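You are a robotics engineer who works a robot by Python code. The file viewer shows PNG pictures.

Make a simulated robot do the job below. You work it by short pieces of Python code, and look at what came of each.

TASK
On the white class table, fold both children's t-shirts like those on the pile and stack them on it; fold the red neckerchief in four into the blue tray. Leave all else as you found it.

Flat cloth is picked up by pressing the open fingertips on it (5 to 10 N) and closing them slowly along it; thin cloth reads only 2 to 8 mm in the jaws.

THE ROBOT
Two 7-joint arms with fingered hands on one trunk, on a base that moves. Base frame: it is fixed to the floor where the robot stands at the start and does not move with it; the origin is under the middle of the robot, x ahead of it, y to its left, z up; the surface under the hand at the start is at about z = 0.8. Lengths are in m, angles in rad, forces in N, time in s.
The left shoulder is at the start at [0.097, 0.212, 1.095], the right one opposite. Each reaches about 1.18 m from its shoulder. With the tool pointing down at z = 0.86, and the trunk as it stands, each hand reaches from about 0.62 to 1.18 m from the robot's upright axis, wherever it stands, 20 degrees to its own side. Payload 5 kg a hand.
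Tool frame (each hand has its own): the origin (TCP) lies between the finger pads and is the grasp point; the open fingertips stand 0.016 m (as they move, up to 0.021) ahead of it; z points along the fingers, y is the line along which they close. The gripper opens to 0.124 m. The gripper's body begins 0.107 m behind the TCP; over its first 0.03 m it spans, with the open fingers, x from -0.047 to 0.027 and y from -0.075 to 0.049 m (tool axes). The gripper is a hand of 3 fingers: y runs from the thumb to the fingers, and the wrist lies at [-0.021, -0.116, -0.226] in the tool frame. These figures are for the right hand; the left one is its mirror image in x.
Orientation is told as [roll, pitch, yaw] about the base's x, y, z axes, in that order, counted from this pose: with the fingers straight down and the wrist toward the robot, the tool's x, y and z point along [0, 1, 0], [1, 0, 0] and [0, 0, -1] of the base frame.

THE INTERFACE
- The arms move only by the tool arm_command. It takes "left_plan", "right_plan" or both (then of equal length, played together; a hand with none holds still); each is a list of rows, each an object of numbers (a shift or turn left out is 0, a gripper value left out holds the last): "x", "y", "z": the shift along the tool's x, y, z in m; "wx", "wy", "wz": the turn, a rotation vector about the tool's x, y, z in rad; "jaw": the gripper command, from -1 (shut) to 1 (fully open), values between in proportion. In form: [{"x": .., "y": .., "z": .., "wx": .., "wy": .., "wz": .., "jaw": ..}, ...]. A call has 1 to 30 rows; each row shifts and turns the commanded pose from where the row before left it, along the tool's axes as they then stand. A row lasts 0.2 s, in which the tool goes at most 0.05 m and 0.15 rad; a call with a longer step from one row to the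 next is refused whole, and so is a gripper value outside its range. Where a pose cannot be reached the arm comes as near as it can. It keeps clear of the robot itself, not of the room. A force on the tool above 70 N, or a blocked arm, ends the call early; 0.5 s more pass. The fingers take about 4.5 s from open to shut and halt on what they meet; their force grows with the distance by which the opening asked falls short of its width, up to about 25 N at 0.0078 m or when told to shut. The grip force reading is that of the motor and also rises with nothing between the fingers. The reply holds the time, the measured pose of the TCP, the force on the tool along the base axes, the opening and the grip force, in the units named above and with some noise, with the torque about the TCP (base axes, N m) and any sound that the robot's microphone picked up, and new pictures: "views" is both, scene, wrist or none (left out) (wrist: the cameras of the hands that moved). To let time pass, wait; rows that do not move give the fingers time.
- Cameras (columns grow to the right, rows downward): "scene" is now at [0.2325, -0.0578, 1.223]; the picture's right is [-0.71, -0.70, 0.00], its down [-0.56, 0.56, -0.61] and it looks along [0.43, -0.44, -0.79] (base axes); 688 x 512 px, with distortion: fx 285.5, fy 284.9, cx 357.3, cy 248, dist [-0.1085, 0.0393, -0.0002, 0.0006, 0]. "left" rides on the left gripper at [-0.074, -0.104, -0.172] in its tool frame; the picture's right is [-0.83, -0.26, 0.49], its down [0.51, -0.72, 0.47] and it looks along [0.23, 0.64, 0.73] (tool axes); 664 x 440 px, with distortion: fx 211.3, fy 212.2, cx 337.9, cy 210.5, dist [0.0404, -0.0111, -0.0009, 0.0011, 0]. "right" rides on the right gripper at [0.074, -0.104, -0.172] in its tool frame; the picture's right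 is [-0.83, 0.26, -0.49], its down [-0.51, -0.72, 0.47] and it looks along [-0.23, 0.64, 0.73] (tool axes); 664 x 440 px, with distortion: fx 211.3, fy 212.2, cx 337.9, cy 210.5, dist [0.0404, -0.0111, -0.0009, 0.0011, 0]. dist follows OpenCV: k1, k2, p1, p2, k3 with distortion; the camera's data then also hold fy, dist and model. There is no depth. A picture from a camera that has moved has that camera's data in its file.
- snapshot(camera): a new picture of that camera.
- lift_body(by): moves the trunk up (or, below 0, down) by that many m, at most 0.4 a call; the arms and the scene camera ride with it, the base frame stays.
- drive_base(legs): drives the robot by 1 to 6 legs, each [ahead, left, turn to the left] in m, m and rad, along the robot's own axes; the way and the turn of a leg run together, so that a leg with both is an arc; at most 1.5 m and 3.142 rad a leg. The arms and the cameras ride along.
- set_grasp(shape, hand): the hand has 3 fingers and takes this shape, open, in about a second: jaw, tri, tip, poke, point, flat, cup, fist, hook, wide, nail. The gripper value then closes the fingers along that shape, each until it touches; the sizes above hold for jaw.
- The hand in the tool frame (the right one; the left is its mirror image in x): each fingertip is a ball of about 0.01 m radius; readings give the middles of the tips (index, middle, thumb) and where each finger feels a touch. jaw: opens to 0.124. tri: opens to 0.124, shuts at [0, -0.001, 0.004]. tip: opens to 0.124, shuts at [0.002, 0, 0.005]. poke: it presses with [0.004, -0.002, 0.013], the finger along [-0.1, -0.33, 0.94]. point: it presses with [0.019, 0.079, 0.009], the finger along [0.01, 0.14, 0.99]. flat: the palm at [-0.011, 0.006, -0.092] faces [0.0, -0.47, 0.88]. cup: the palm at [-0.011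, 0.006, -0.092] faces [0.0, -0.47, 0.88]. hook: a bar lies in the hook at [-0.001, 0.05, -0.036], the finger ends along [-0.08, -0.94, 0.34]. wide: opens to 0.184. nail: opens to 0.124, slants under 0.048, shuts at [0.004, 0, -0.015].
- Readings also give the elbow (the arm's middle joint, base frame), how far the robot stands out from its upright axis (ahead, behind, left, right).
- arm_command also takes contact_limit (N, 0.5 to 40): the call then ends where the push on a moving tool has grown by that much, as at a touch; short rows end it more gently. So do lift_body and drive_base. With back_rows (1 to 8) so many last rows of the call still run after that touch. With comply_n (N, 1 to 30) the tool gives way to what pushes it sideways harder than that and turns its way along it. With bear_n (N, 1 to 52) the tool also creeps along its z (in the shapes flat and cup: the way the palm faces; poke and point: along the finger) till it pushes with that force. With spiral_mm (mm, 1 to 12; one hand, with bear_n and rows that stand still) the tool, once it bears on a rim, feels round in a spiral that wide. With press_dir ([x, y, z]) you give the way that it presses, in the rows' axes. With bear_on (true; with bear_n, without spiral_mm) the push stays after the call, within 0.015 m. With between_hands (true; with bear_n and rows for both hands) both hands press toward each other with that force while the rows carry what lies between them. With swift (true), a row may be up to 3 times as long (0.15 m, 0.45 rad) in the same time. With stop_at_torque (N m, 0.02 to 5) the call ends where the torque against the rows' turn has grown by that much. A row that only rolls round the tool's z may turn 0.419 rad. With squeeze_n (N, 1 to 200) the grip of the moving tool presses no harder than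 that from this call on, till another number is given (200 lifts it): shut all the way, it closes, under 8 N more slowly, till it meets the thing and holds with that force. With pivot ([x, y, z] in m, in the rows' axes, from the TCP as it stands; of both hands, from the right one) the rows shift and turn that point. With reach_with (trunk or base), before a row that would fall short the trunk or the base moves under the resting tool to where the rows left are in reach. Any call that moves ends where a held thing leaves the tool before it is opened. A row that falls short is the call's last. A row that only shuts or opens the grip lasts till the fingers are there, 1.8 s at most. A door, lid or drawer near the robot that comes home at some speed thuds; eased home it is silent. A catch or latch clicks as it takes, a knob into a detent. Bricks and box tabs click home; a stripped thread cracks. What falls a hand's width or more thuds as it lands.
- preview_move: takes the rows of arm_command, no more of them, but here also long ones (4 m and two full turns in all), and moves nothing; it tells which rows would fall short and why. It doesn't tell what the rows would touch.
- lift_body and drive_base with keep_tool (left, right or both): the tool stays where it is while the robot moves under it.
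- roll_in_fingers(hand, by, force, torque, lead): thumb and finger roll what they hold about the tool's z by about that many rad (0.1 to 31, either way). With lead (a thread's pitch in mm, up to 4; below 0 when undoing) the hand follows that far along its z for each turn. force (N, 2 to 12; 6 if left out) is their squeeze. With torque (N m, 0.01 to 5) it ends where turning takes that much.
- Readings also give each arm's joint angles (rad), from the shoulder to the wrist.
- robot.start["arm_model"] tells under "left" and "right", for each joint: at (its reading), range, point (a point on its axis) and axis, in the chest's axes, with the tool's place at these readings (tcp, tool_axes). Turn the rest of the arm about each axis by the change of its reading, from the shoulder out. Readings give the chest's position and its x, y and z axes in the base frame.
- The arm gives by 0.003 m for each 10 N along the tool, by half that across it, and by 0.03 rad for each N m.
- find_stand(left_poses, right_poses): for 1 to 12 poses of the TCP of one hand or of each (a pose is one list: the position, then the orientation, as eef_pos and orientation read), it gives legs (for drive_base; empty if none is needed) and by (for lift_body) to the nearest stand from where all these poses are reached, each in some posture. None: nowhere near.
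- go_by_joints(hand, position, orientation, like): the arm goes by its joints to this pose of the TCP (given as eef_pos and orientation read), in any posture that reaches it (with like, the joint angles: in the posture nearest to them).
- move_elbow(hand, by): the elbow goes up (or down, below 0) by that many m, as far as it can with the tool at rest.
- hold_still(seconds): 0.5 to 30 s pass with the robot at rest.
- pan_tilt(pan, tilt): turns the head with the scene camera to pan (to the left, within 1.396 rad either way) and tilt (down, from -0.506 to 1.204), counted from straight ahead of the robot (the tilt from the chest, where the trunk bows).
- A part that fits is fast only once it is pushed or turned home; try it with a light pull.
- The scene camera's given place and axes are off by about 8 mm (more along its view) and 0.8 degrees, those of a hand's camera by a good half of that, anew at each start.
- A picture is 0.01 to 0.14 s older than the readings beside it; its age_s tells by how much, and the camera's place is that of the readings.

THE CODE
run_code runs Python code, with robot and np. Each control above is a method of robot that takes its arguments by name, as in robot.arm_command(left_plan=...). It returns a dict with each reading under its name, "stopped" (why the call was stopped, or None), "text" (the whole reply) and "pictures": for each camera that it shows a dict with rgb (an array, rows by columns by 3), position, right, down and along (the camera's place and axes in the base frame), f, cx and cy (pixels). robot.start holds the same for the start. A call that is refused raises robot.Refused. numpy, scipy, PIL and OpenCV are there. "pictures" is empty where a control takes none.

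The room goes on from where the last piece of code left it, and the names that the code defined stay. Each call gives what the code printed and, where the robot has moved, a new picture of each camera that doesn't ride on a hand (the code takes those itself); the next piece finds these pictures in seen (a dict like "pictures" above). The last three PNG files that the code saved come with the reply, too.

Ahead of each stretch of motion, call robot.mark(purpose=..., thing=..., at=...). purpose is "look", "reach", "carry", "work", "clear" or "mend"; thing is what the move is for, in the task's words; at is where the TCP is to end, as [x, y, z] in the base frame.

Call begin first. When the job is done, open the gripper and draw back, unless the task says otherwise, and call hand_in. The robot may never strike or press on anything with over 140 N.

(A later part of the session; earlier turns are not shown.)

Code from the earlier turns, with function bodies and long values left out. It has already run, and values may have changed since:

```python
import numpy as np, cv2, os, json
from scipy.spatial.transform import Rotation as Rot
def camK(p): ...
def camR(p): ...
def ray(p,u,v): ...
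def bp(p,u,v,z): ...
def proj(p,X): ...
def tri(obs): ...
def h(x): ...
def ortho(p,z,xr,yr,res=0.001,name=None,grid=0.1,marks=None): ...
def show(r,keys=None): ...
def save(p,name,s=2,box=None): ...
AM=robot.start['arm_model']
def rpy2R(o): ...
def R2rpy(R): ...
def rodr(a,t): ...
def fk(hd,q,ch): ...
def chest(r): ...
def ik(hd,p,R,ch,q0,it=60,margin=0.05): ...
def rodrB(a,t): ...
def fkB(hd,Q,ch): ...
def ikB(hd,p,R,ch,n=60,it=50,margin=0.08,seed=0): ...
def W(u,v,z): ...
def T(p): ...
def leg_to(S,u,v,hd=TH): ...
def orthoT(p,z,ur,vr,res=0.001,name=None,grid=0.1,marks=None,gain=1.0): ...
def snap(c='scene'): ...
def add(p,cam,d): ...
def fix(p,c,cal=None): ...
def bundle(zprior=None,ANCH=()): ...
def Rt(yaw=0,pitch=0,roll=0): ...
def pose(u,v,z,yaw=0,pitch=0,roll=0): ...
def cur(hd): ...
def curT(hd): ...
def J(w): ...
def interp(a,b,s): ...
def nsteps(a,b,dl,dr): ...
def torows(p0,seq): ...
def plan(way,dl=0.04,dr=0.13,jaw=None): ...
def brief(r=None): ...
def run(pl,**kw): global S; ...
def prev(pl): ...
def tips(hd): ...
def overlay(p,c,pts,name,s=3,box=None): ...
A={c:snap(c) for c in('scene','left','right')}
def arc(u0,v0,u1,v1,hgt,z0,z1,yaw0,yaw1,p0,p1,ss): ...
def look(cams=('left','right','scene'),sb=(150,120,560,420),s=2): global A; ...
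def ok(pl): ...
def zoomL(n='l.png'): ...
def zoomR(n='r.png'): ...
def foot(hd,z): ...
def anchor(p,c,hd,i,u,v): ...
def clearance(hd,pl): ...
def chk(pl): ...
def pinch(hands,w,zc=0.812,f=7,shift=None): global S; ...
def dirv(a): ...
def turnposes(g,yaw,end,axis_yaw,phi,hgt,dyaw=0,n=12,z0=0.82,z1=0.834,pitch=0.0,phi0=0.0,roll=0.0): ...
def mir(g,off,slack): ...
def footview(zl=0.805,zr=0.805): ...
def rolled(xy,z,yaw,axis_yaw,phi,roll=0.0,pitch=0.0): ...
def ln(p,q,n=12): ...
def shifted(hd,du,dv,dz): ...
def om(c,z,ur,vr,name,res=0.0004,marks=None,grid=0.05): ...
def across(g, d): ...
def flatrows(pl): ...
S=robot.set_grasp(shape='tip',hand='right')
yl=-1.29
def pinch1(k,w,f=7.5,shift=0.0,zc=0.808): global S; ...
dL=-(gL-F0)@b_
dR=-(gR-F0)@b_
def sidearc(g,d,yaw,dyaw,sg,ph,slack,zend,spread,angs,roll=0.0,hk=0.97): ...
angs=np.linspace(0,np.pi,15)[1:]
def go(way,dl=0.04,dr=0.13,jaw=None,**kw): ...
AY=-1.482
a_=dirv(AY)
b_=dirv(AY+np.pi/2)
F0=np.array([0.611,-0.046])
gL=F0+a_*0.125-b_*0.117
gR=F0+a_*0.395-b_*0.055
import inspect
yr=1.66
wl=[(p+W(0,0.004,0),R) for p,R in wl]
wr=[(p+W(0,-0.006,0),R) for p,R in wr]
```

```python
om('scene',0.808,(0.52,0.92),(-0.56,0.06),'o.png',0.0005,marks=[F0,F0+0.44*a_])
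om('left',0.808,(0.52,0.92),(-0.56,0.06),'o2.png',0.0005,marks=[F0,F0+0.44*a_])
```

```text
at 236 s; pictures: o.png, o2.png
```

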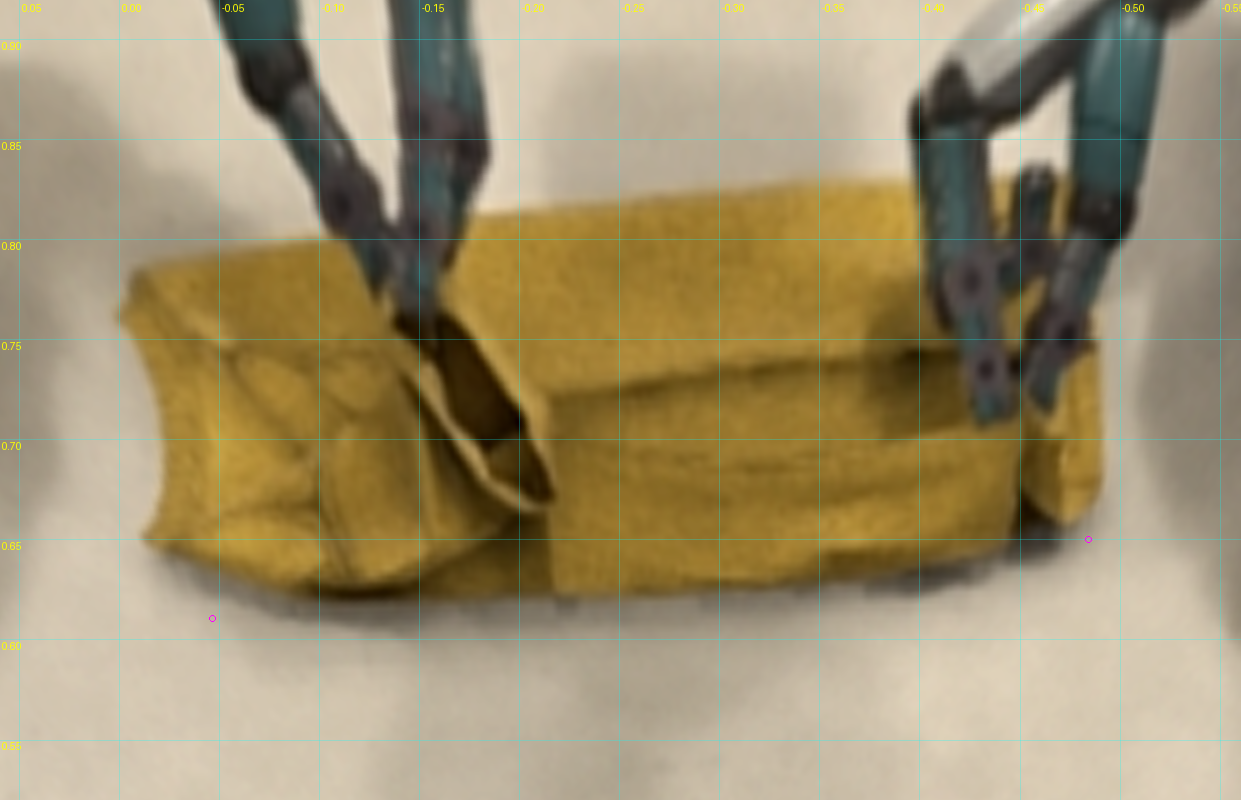

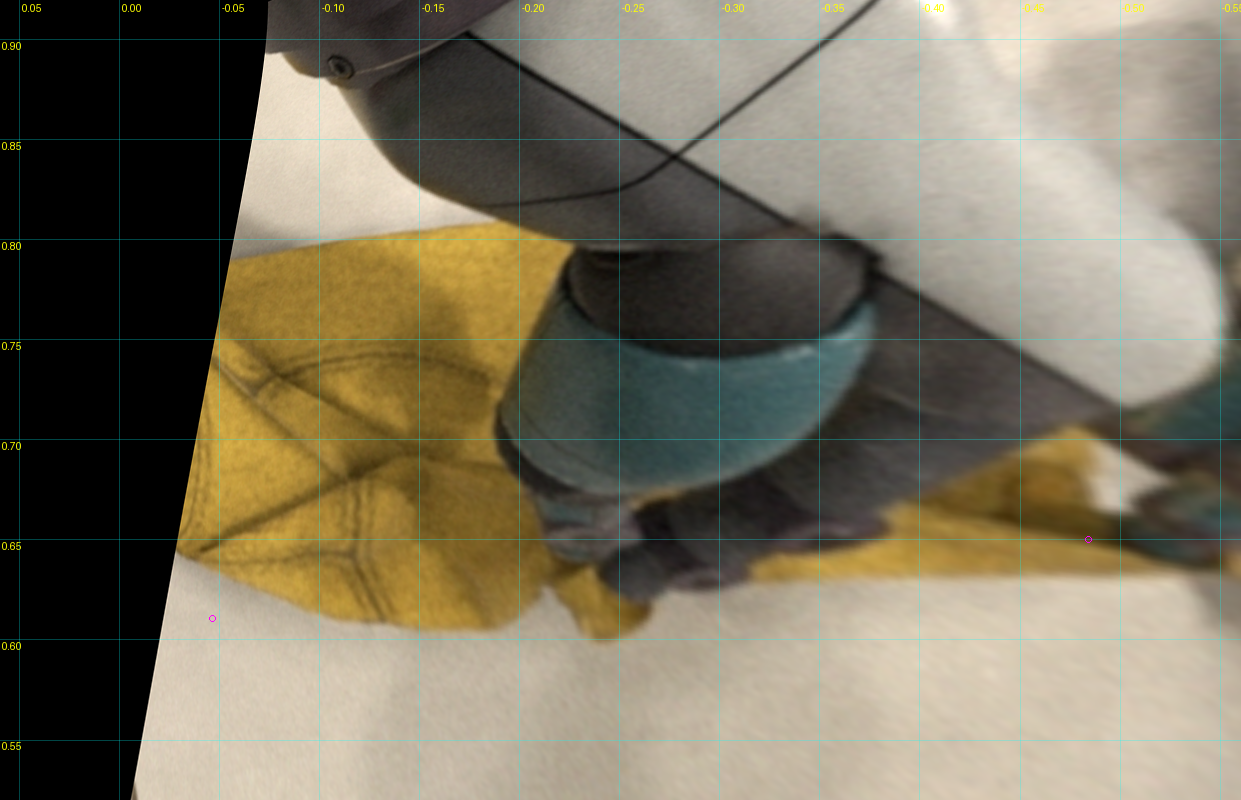

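```python
save(A['scene'],'a.png',7,(245,220,440,310))
save(A['left'],'l.png',6,(280,120,420,300))
save(A['right'],'r.png',6,(330,70,500,220))
```

```text
at 236 s; pictures: a.png, l.png, r.png
```

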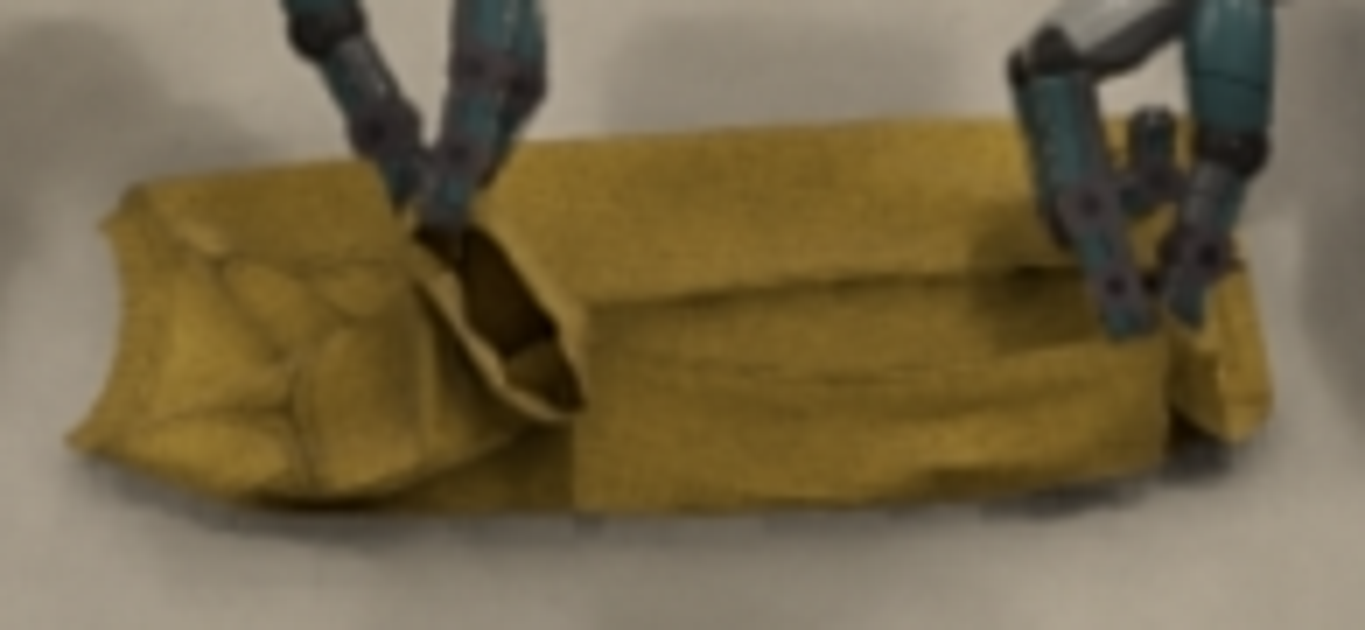

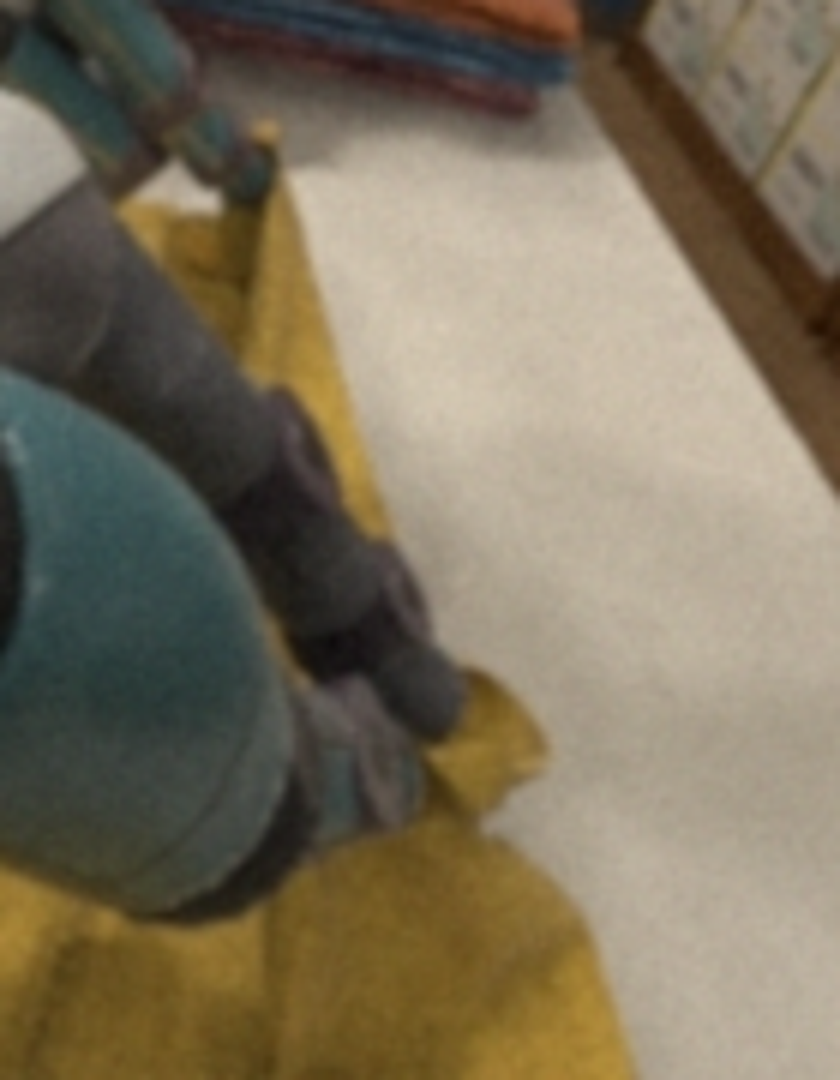

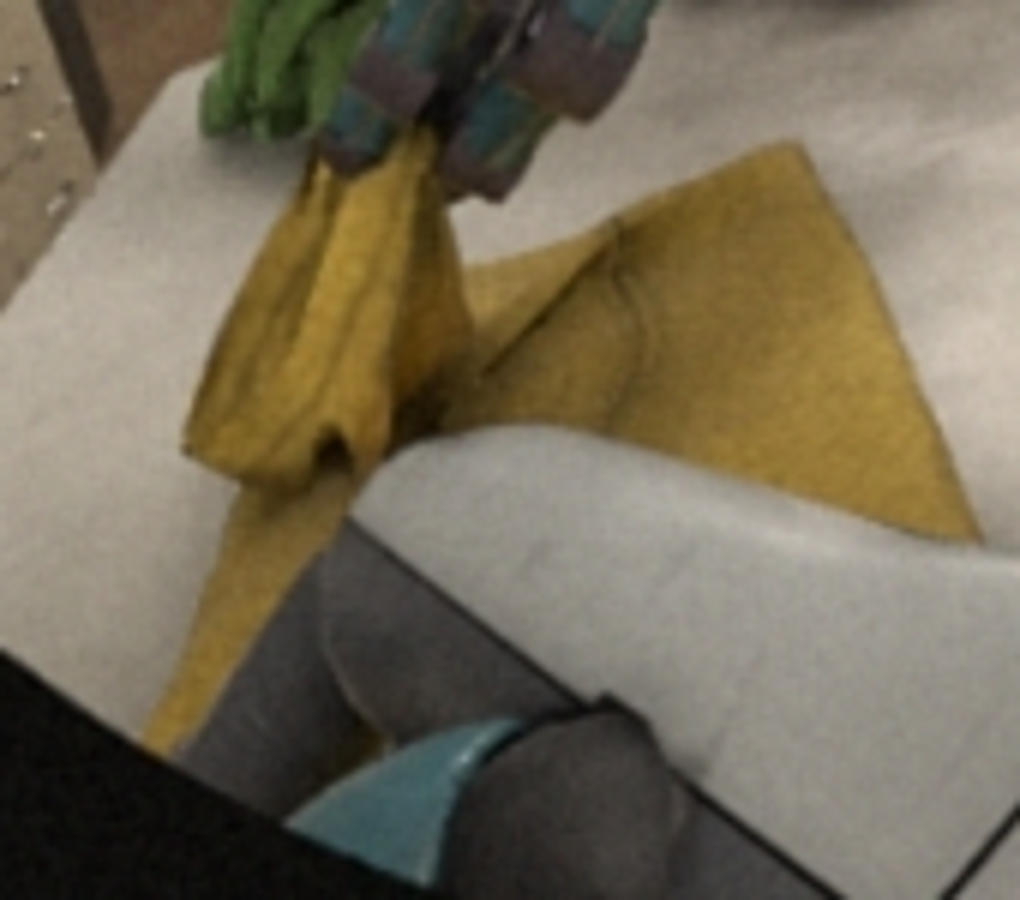

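```python
wl2=[(p+W(0.003*(i+1),0,0),R) for i,(p,R) in enumerate(wl[11:])]
go({'left':wl2,'right':wr[11:]},dl=0.02,dr=0.1)
look(['scene','left'])
om('scene',0.808,(0.52,0.92),(-0.56,0.06),'o.png',0.0005,marks=[F0,F0+0.44*a_])
```

```text
reach True {'left': (0.071, 'palm', 'table', 5), 'right': (0.018, 'wrist', 'tray', 5)}
t 238.1 stopped None
  left [ 0.7272 -0.1606  0.845  -1.514  -0.047  -0.915 ] F [0.4, -0.2, 0.1] w 0.0 g 24.7 elb [0.49 0.03 1.09]
  right [ 0.6941 -0.4439  0.8375  1.663   0.002   1.049 ] F [0.1, 0.0, 0.2] w 0.0 g 11.5 elb [ 0.51 -0.62  1.09]
at 238 s; pictures: scene, l.png, a.png, o.png
```

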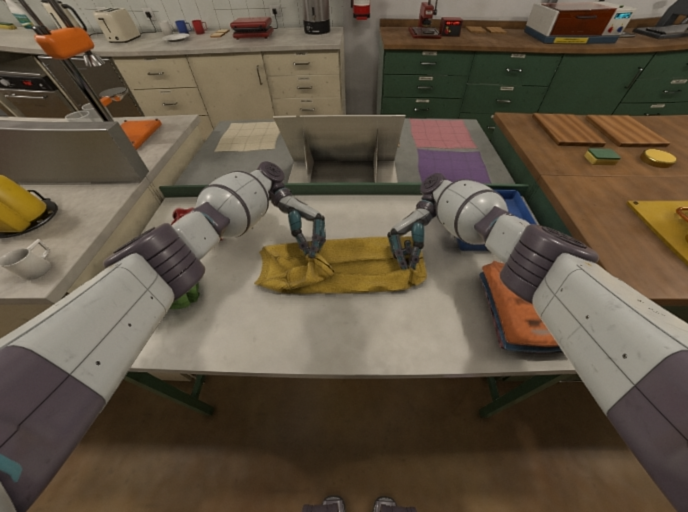

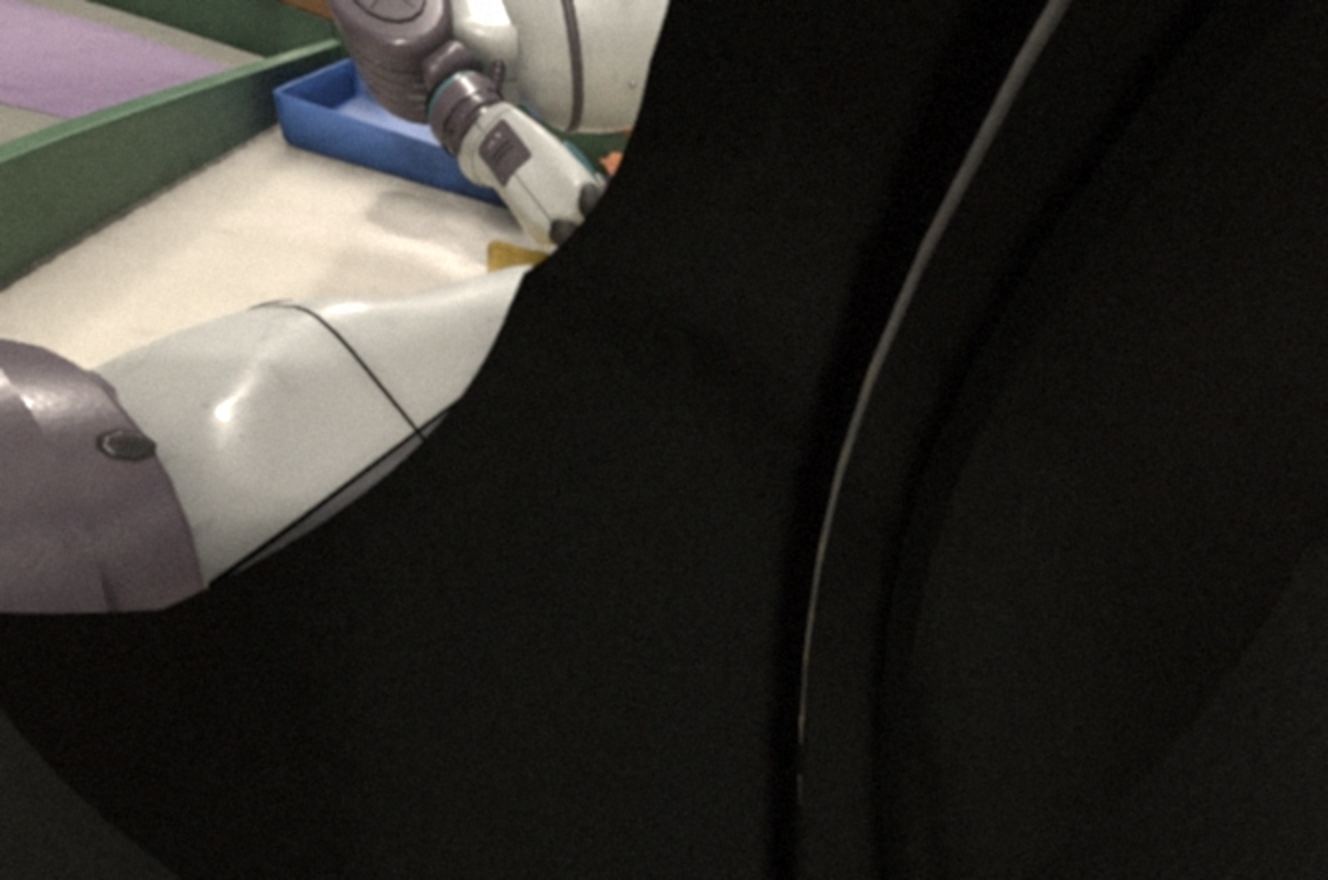

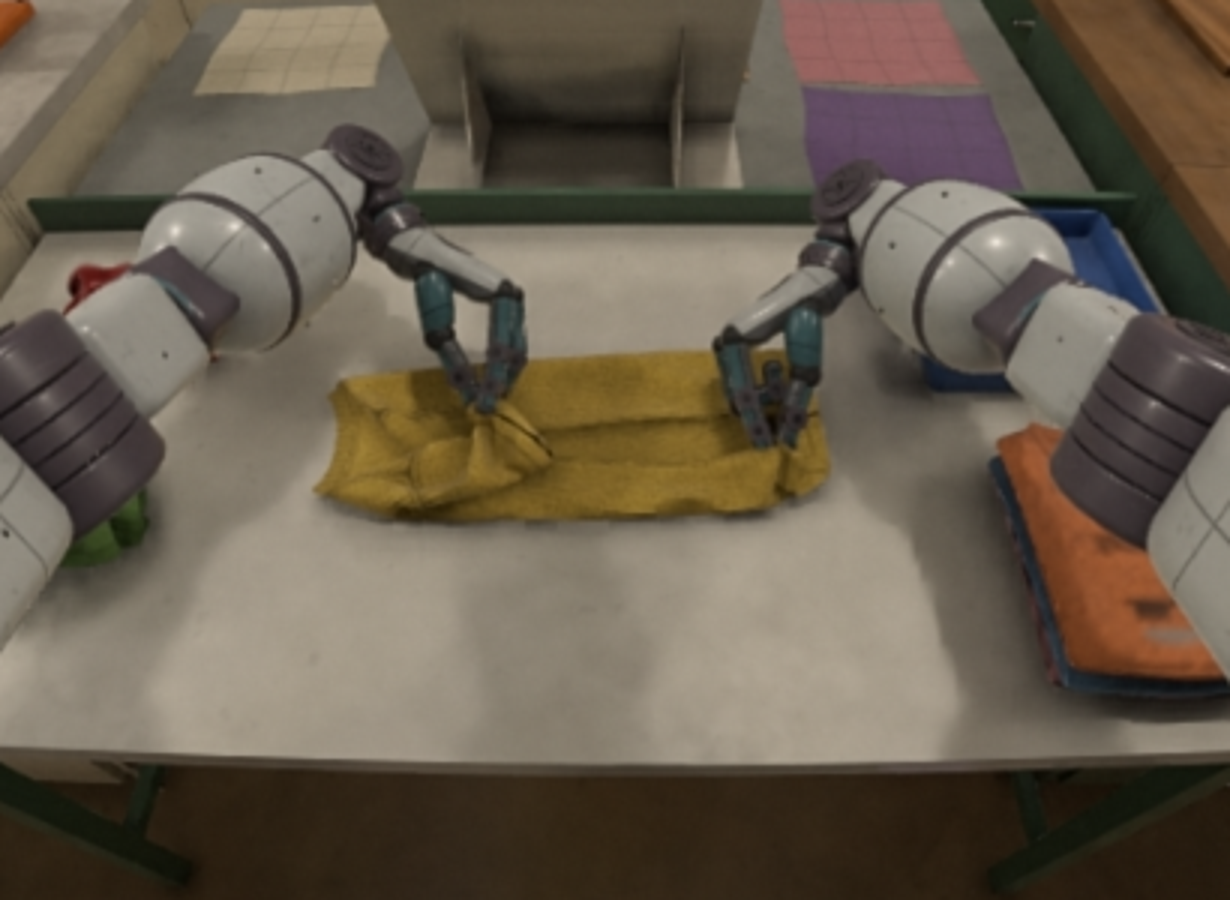

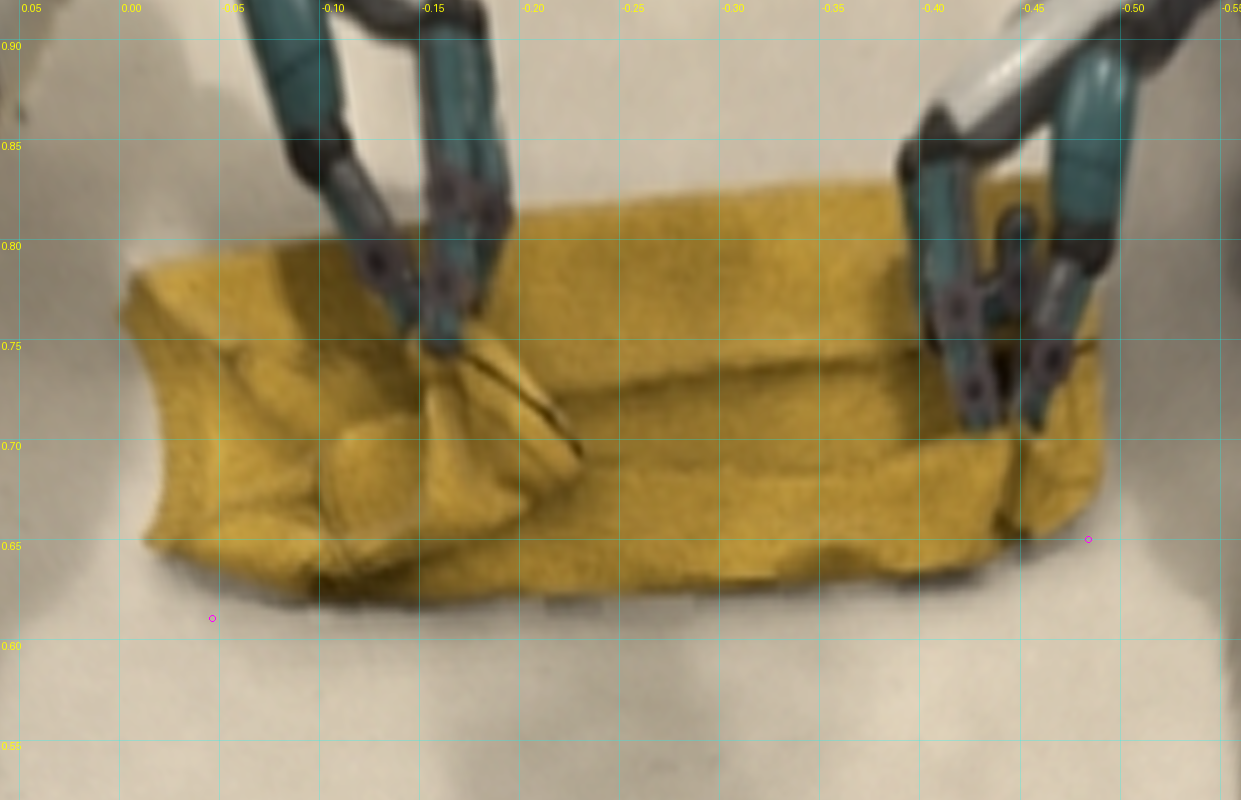

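```python
go({'left':[pose(0.753,-0.160,0.842,-1.45,-0.03,-0.72)]},dl=0.008,dr=0.06)
look([])
om('scene',0.808,(0.52,0.92),(-0.56,0.06),'o.png',0.0005,marks=[F0,F0+0.44*a_])
```

```text
reach True {'left': (0.076, 'palm', 'table', 0)}
t 239.4 stopped None
  left [ 0.7531 -0.1597  0.8419 -1.451  -0.028  -0.719 ] F [0.5, -0.1, 0.1] w 0.0 g 25.5 elb [0.48 0.07 1.1 ]
  right [ 0.6939 -0.4438  0.8376  1.663   0.002   1.049 ] F [-0.1, 0.1, 0.3] w 0.0 g 10.8 elb [ 0.5  -0.62  1.09]
at 240 s; pictures: scene, o.png
```

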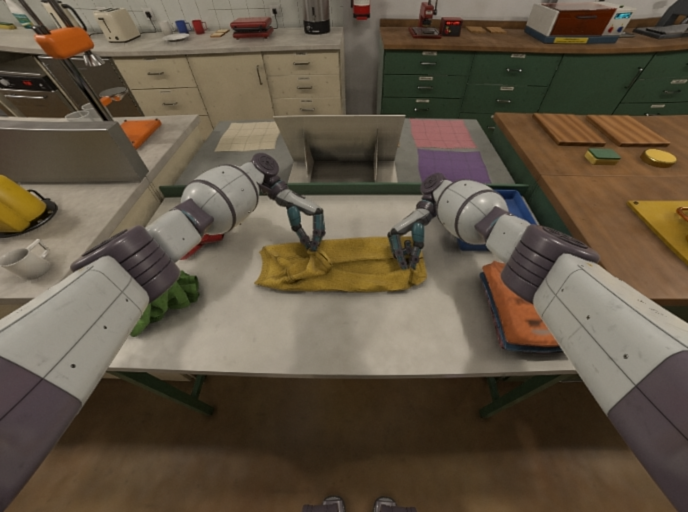

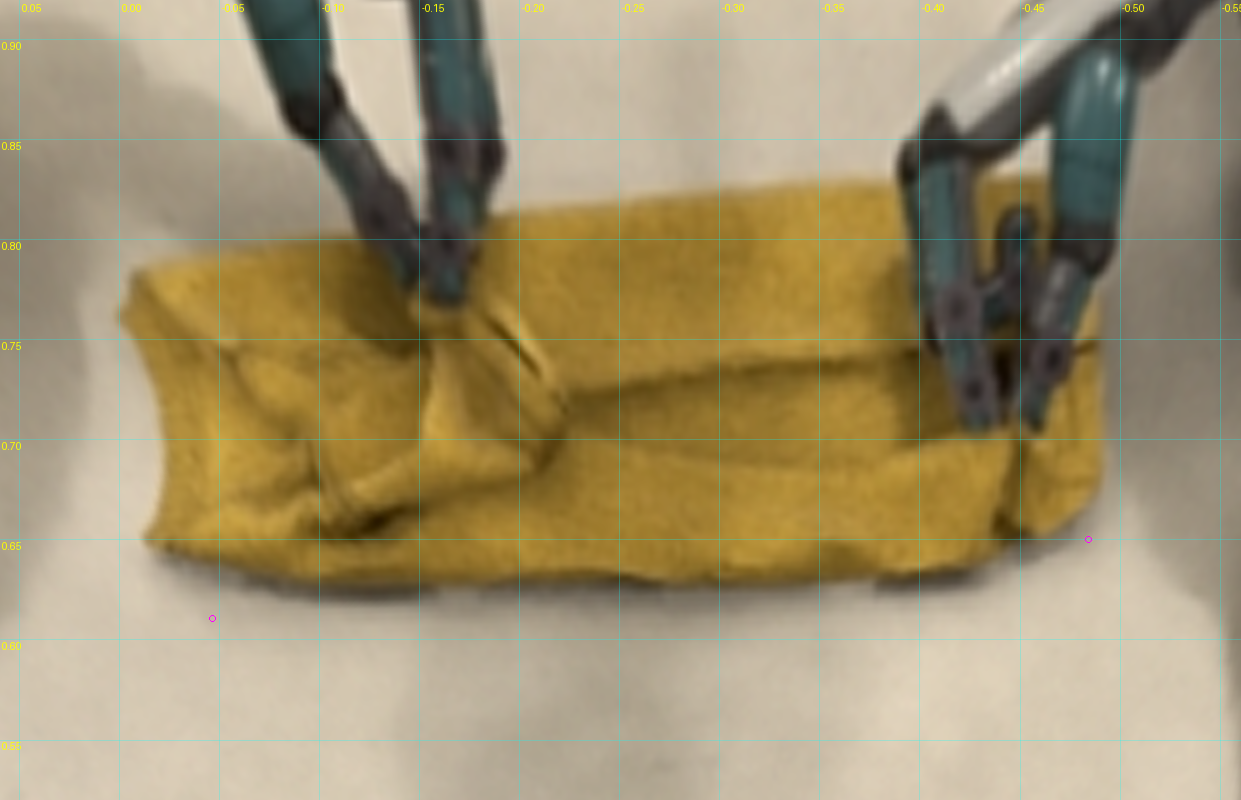

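```python
ch=chest(S)
def feas(hd,P,ch=None):
    ch=ch or chest(S); Q,pts=ikB(hd,P[0],P[1],ch,n=40)
    if len(Q)==0: return None
    m=AM[hd]; mg=np.minimum(Q-m['lim'][:,0],m['lim'][:,1]-Q).min(1)
    e=np.array([T(x[3]) for x in pts]); good=e[:,2]<1.42
    i=np.argmax(mg-10*~good); return round(float(mg[i]),2), e[i].round(2)
for al in (0,-0.3,-0.6):
    print('alpha',al)
    d=dirv(al); n=dirv(al+np.pi/2); c=np.array([0.52,-0.26-0.2*al])
    for hd,sg in (('left',1),('right',-1)):
        g=c+sg*0.07*n
        print(hd,[ (r_,feas(hd,pose(*g,0.82,al-sg*1.5,0,sg*r_))) for r_ in (0,0.3,0.55)], feas(hd,pose(*(g+0.25*d),0.85,al-sg*1.5,0,-sg*0.95)))
```

```text
alpha 0
left [(0, (0.41, array([0.21, 0.22, 0.97]))), (0.3, (0.27, array([ 0.07, -0.05,  0.84]))), (0.55, (0.2, array([0.07, 0.19, 0.93])))] None
right [(0, (0.42, array([ 0.26, -0.78,  0.95]))), (0.3, (0.28, array([ 0.1 , -0.61,  0.85]))), (0.55, (0.21, array([ 0.04, -0.62,  0.85])))] None
alpha -0.3
left [(0, (0.55, array([0.24, 0.25, 1.03]))), (0.3, (0.41, array([0.16, 0.24, 0.99]))), (0.55, (0.33, array([0.26, 0.34, 1.22])))] None
right [(0, (0.34, array([ 0.24, -0.73,  0.91]))), (0.3, (0.24, array([ 0.04, -0.5 ,  0.84]))), (0.55, (0.21, array([-0.02, -0.48,  0.85])))] (0.57, array([ 0.49, -0.68,  1.09]))
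alpha -0.6
left [(0, (0.46, array([0.27, 0.25, 1.04]))), (0.3, (0.56, array([0.2 , 0.27, 1.04]))), (0.55, (0.51, array([0.15, 0.29, 1.04])))] None
right [(0, (0.31, array([ 0.21, -0.65,  0.87]))), (0.3, (0.29, array([ 0.11, -0.55,  0.84]))), (0.55, (0.31, array([ 0.16, -0.6 ,  0.85])))] (0.81, array([ 0.38, -0.76,  1.01]))
at 240 s; pictures: none, as the robot has not moved
```

```python
robot.mark(purpose='clear',thing='yellow t-shirt',at=[float(x) for x in W(0.76,-0.16,0.88)])
S=robot.arm_command(left_plan=[{'jaw':J(0.045)}]*2,right_plan=[{'jaw':J(0.045)}]*2); brief()
if min(S['left_gripper_width'],S['right_gripper_width'])<0.035:
    S=robot.arm_command(left_plan=[{}]*4,right_plan=[{}]*4); brief()
assert min(S['left_gripper_width'],S['right_gripper_width'])>0.03
go({'left':[pose(0.768,-0.158,0.865,-1.45,0,-0.6),pose(0.72,-0.14,0.885,-1.45,0,-0.2),pose(0.675,-0.12,0.875,-1.45,0.012,0)],
    'right':[pose(0.712,-0.444,0.858,1.6,0,0.85),pose(0.735,-0.45,0.885,1.0,0,0.3),pose(0.745,-0.455,0.875,0.2,0.012,0)]},dl=0.025,dr=0.14,jaw={'left':[J(0.06),1,1],'right':[J(0.06),1,1]})
look(['left','right'])
om('scene',0.808,(0.52,0.92),(-0.56,0.06),'o.png',0.0005,marks=[t[:2] for t in tips('left')]+[t[:2] for t in tips('right')])
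show(S,['stands','shape'])
```

```text
t 241.5 stopped None
  left [ 0.753  -0.1596  0.8419 -1.451  -0.028  -0.719 ] F [0.5, 0.0, -0.3] w 0.0452 g 0.1 elb [0.48 0.07 1.1 ]
  right [ 0.6941 -0.4437  0.8376  1.663   0.002   1.049 ] F [-0.1, 0.1, 0.2] w 0.0429 g 0.1 elb [ 0.5  -0.62  1.09]
reach True {'left': (0.104, 'palm', 'table', 0), 'right': (0.041, 'wrist', 'tray', 0)}
t 246.0 stopped None
  left [ 0.674  -0.1193  0.875  -1.453   0.014  -0.002 ] F [0.1, -0.4, -0.1] w 0.1239 g 0.1 elb [0.33 0.27 1.13]
  right [ 0.7454 -0.4552  0.8754  0.193   0.01   -0.002 ] F [0.0, -0.1, 0.4] w 0.1144 g 0.0 elb [ 0.38 -0.86  1.13]
left_shape jaw
right_shape tip
stands out [0.78, 0.26, 0.67, 0.63]
at 247 s; pictures: scene, l.png, r.png, o.png
```

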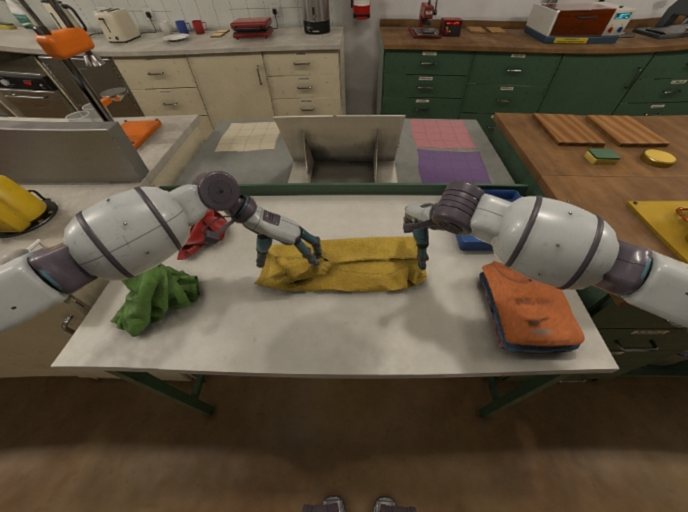

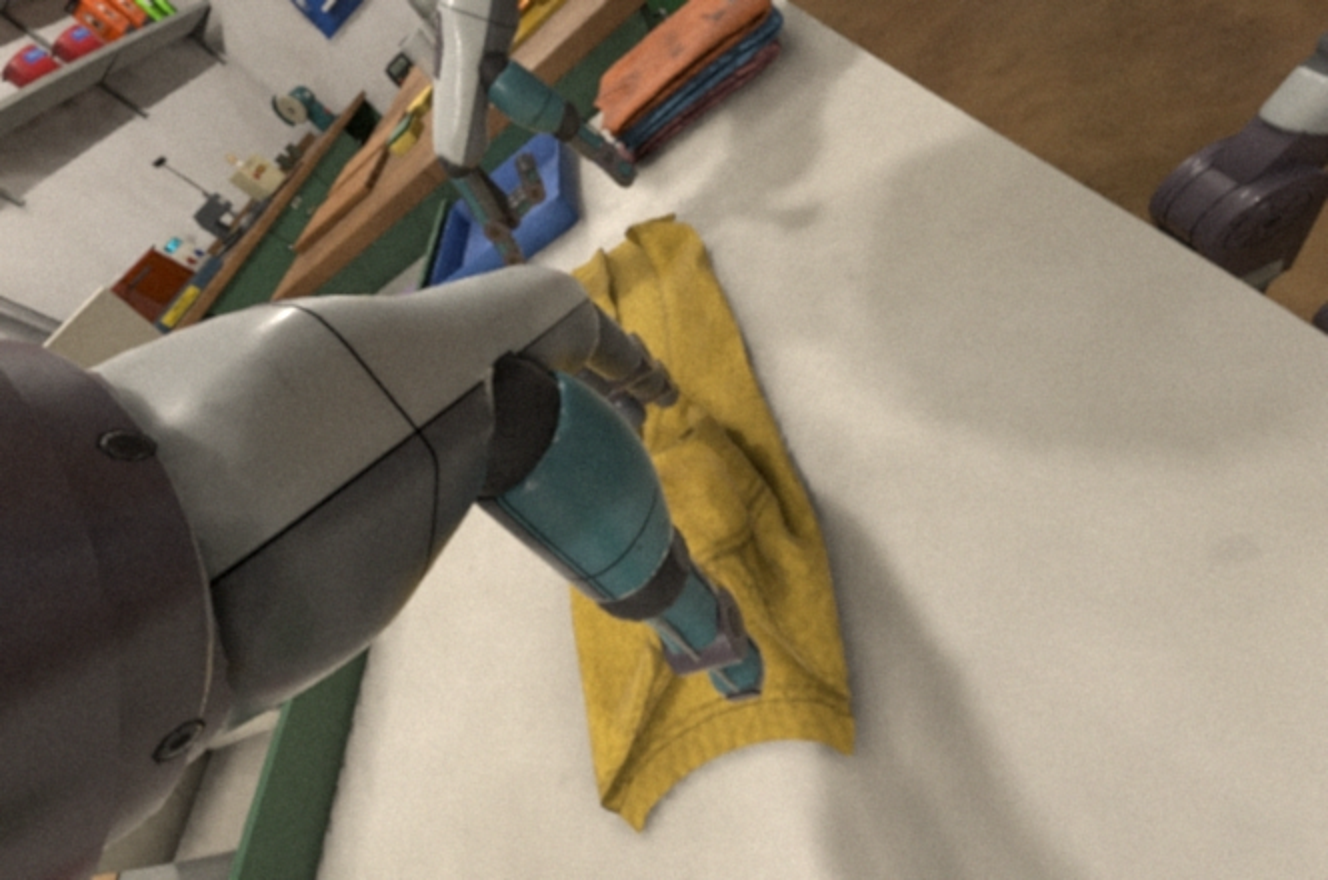

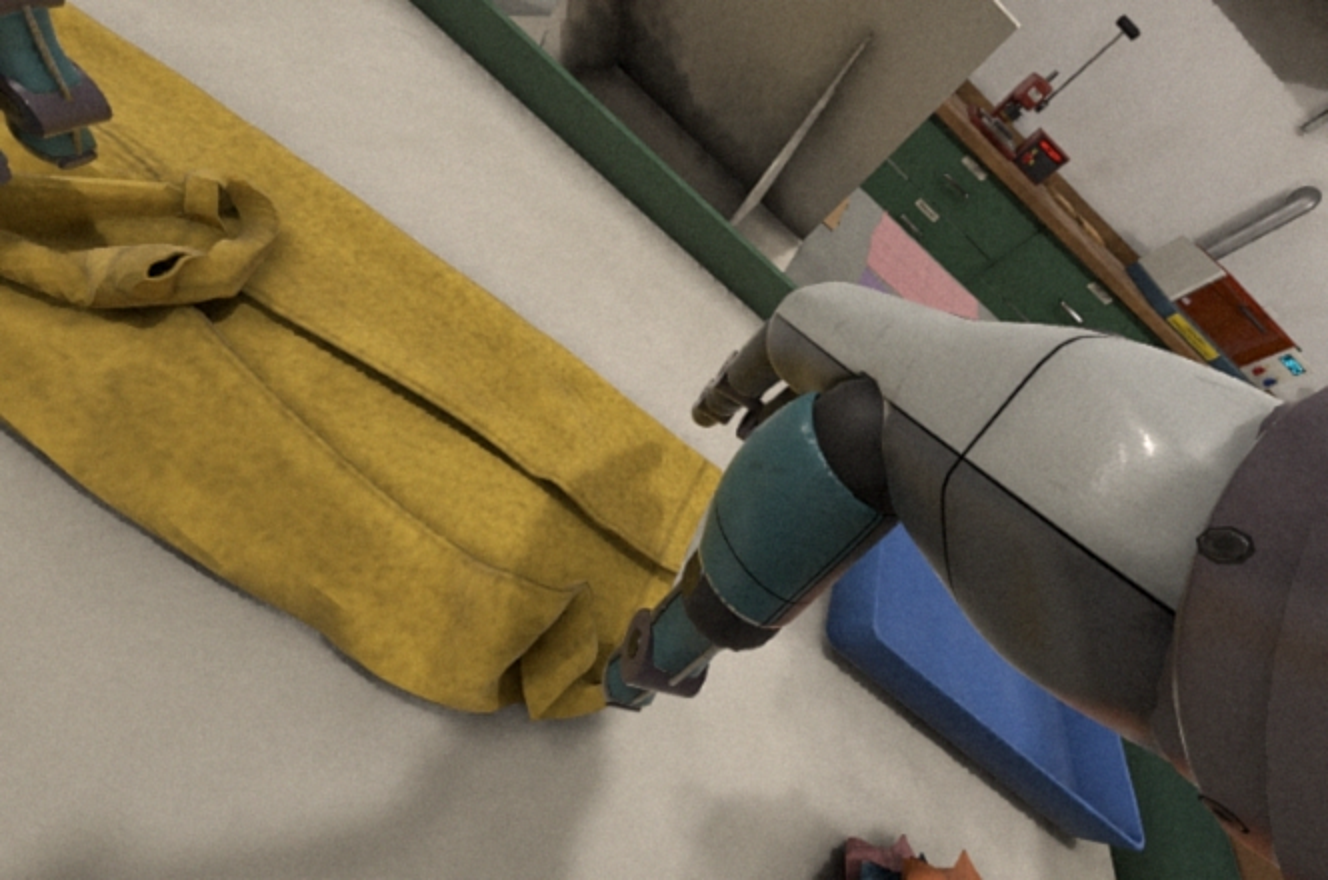

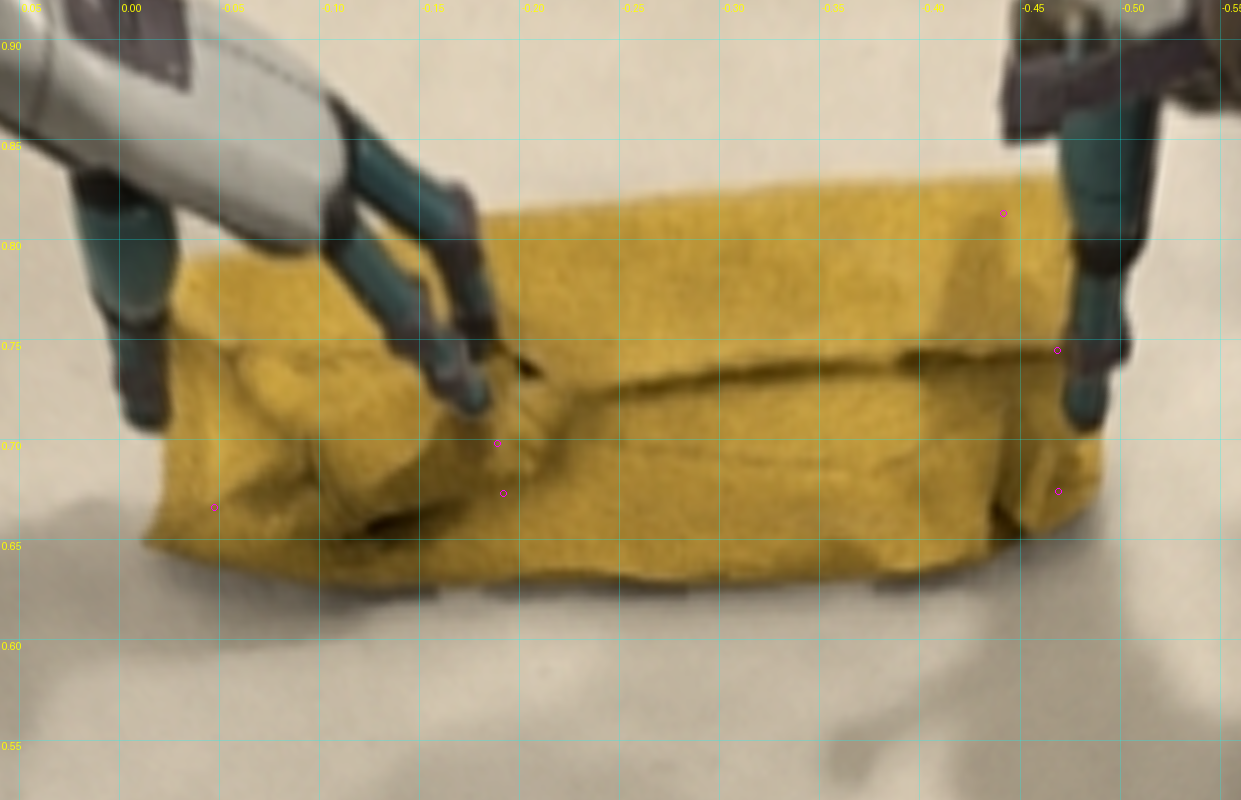

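```python
save(A['left'],'l.png',6,(270,90,450,310))
save(A['right'],'r.png',5,(150,220,380,380))
om('right',0.812,(0.58,0.86),(-0.52,-0.10),'o.png',0.0004)
```

```text
at 247 s; pictures: l.png, r.png, o.png
```

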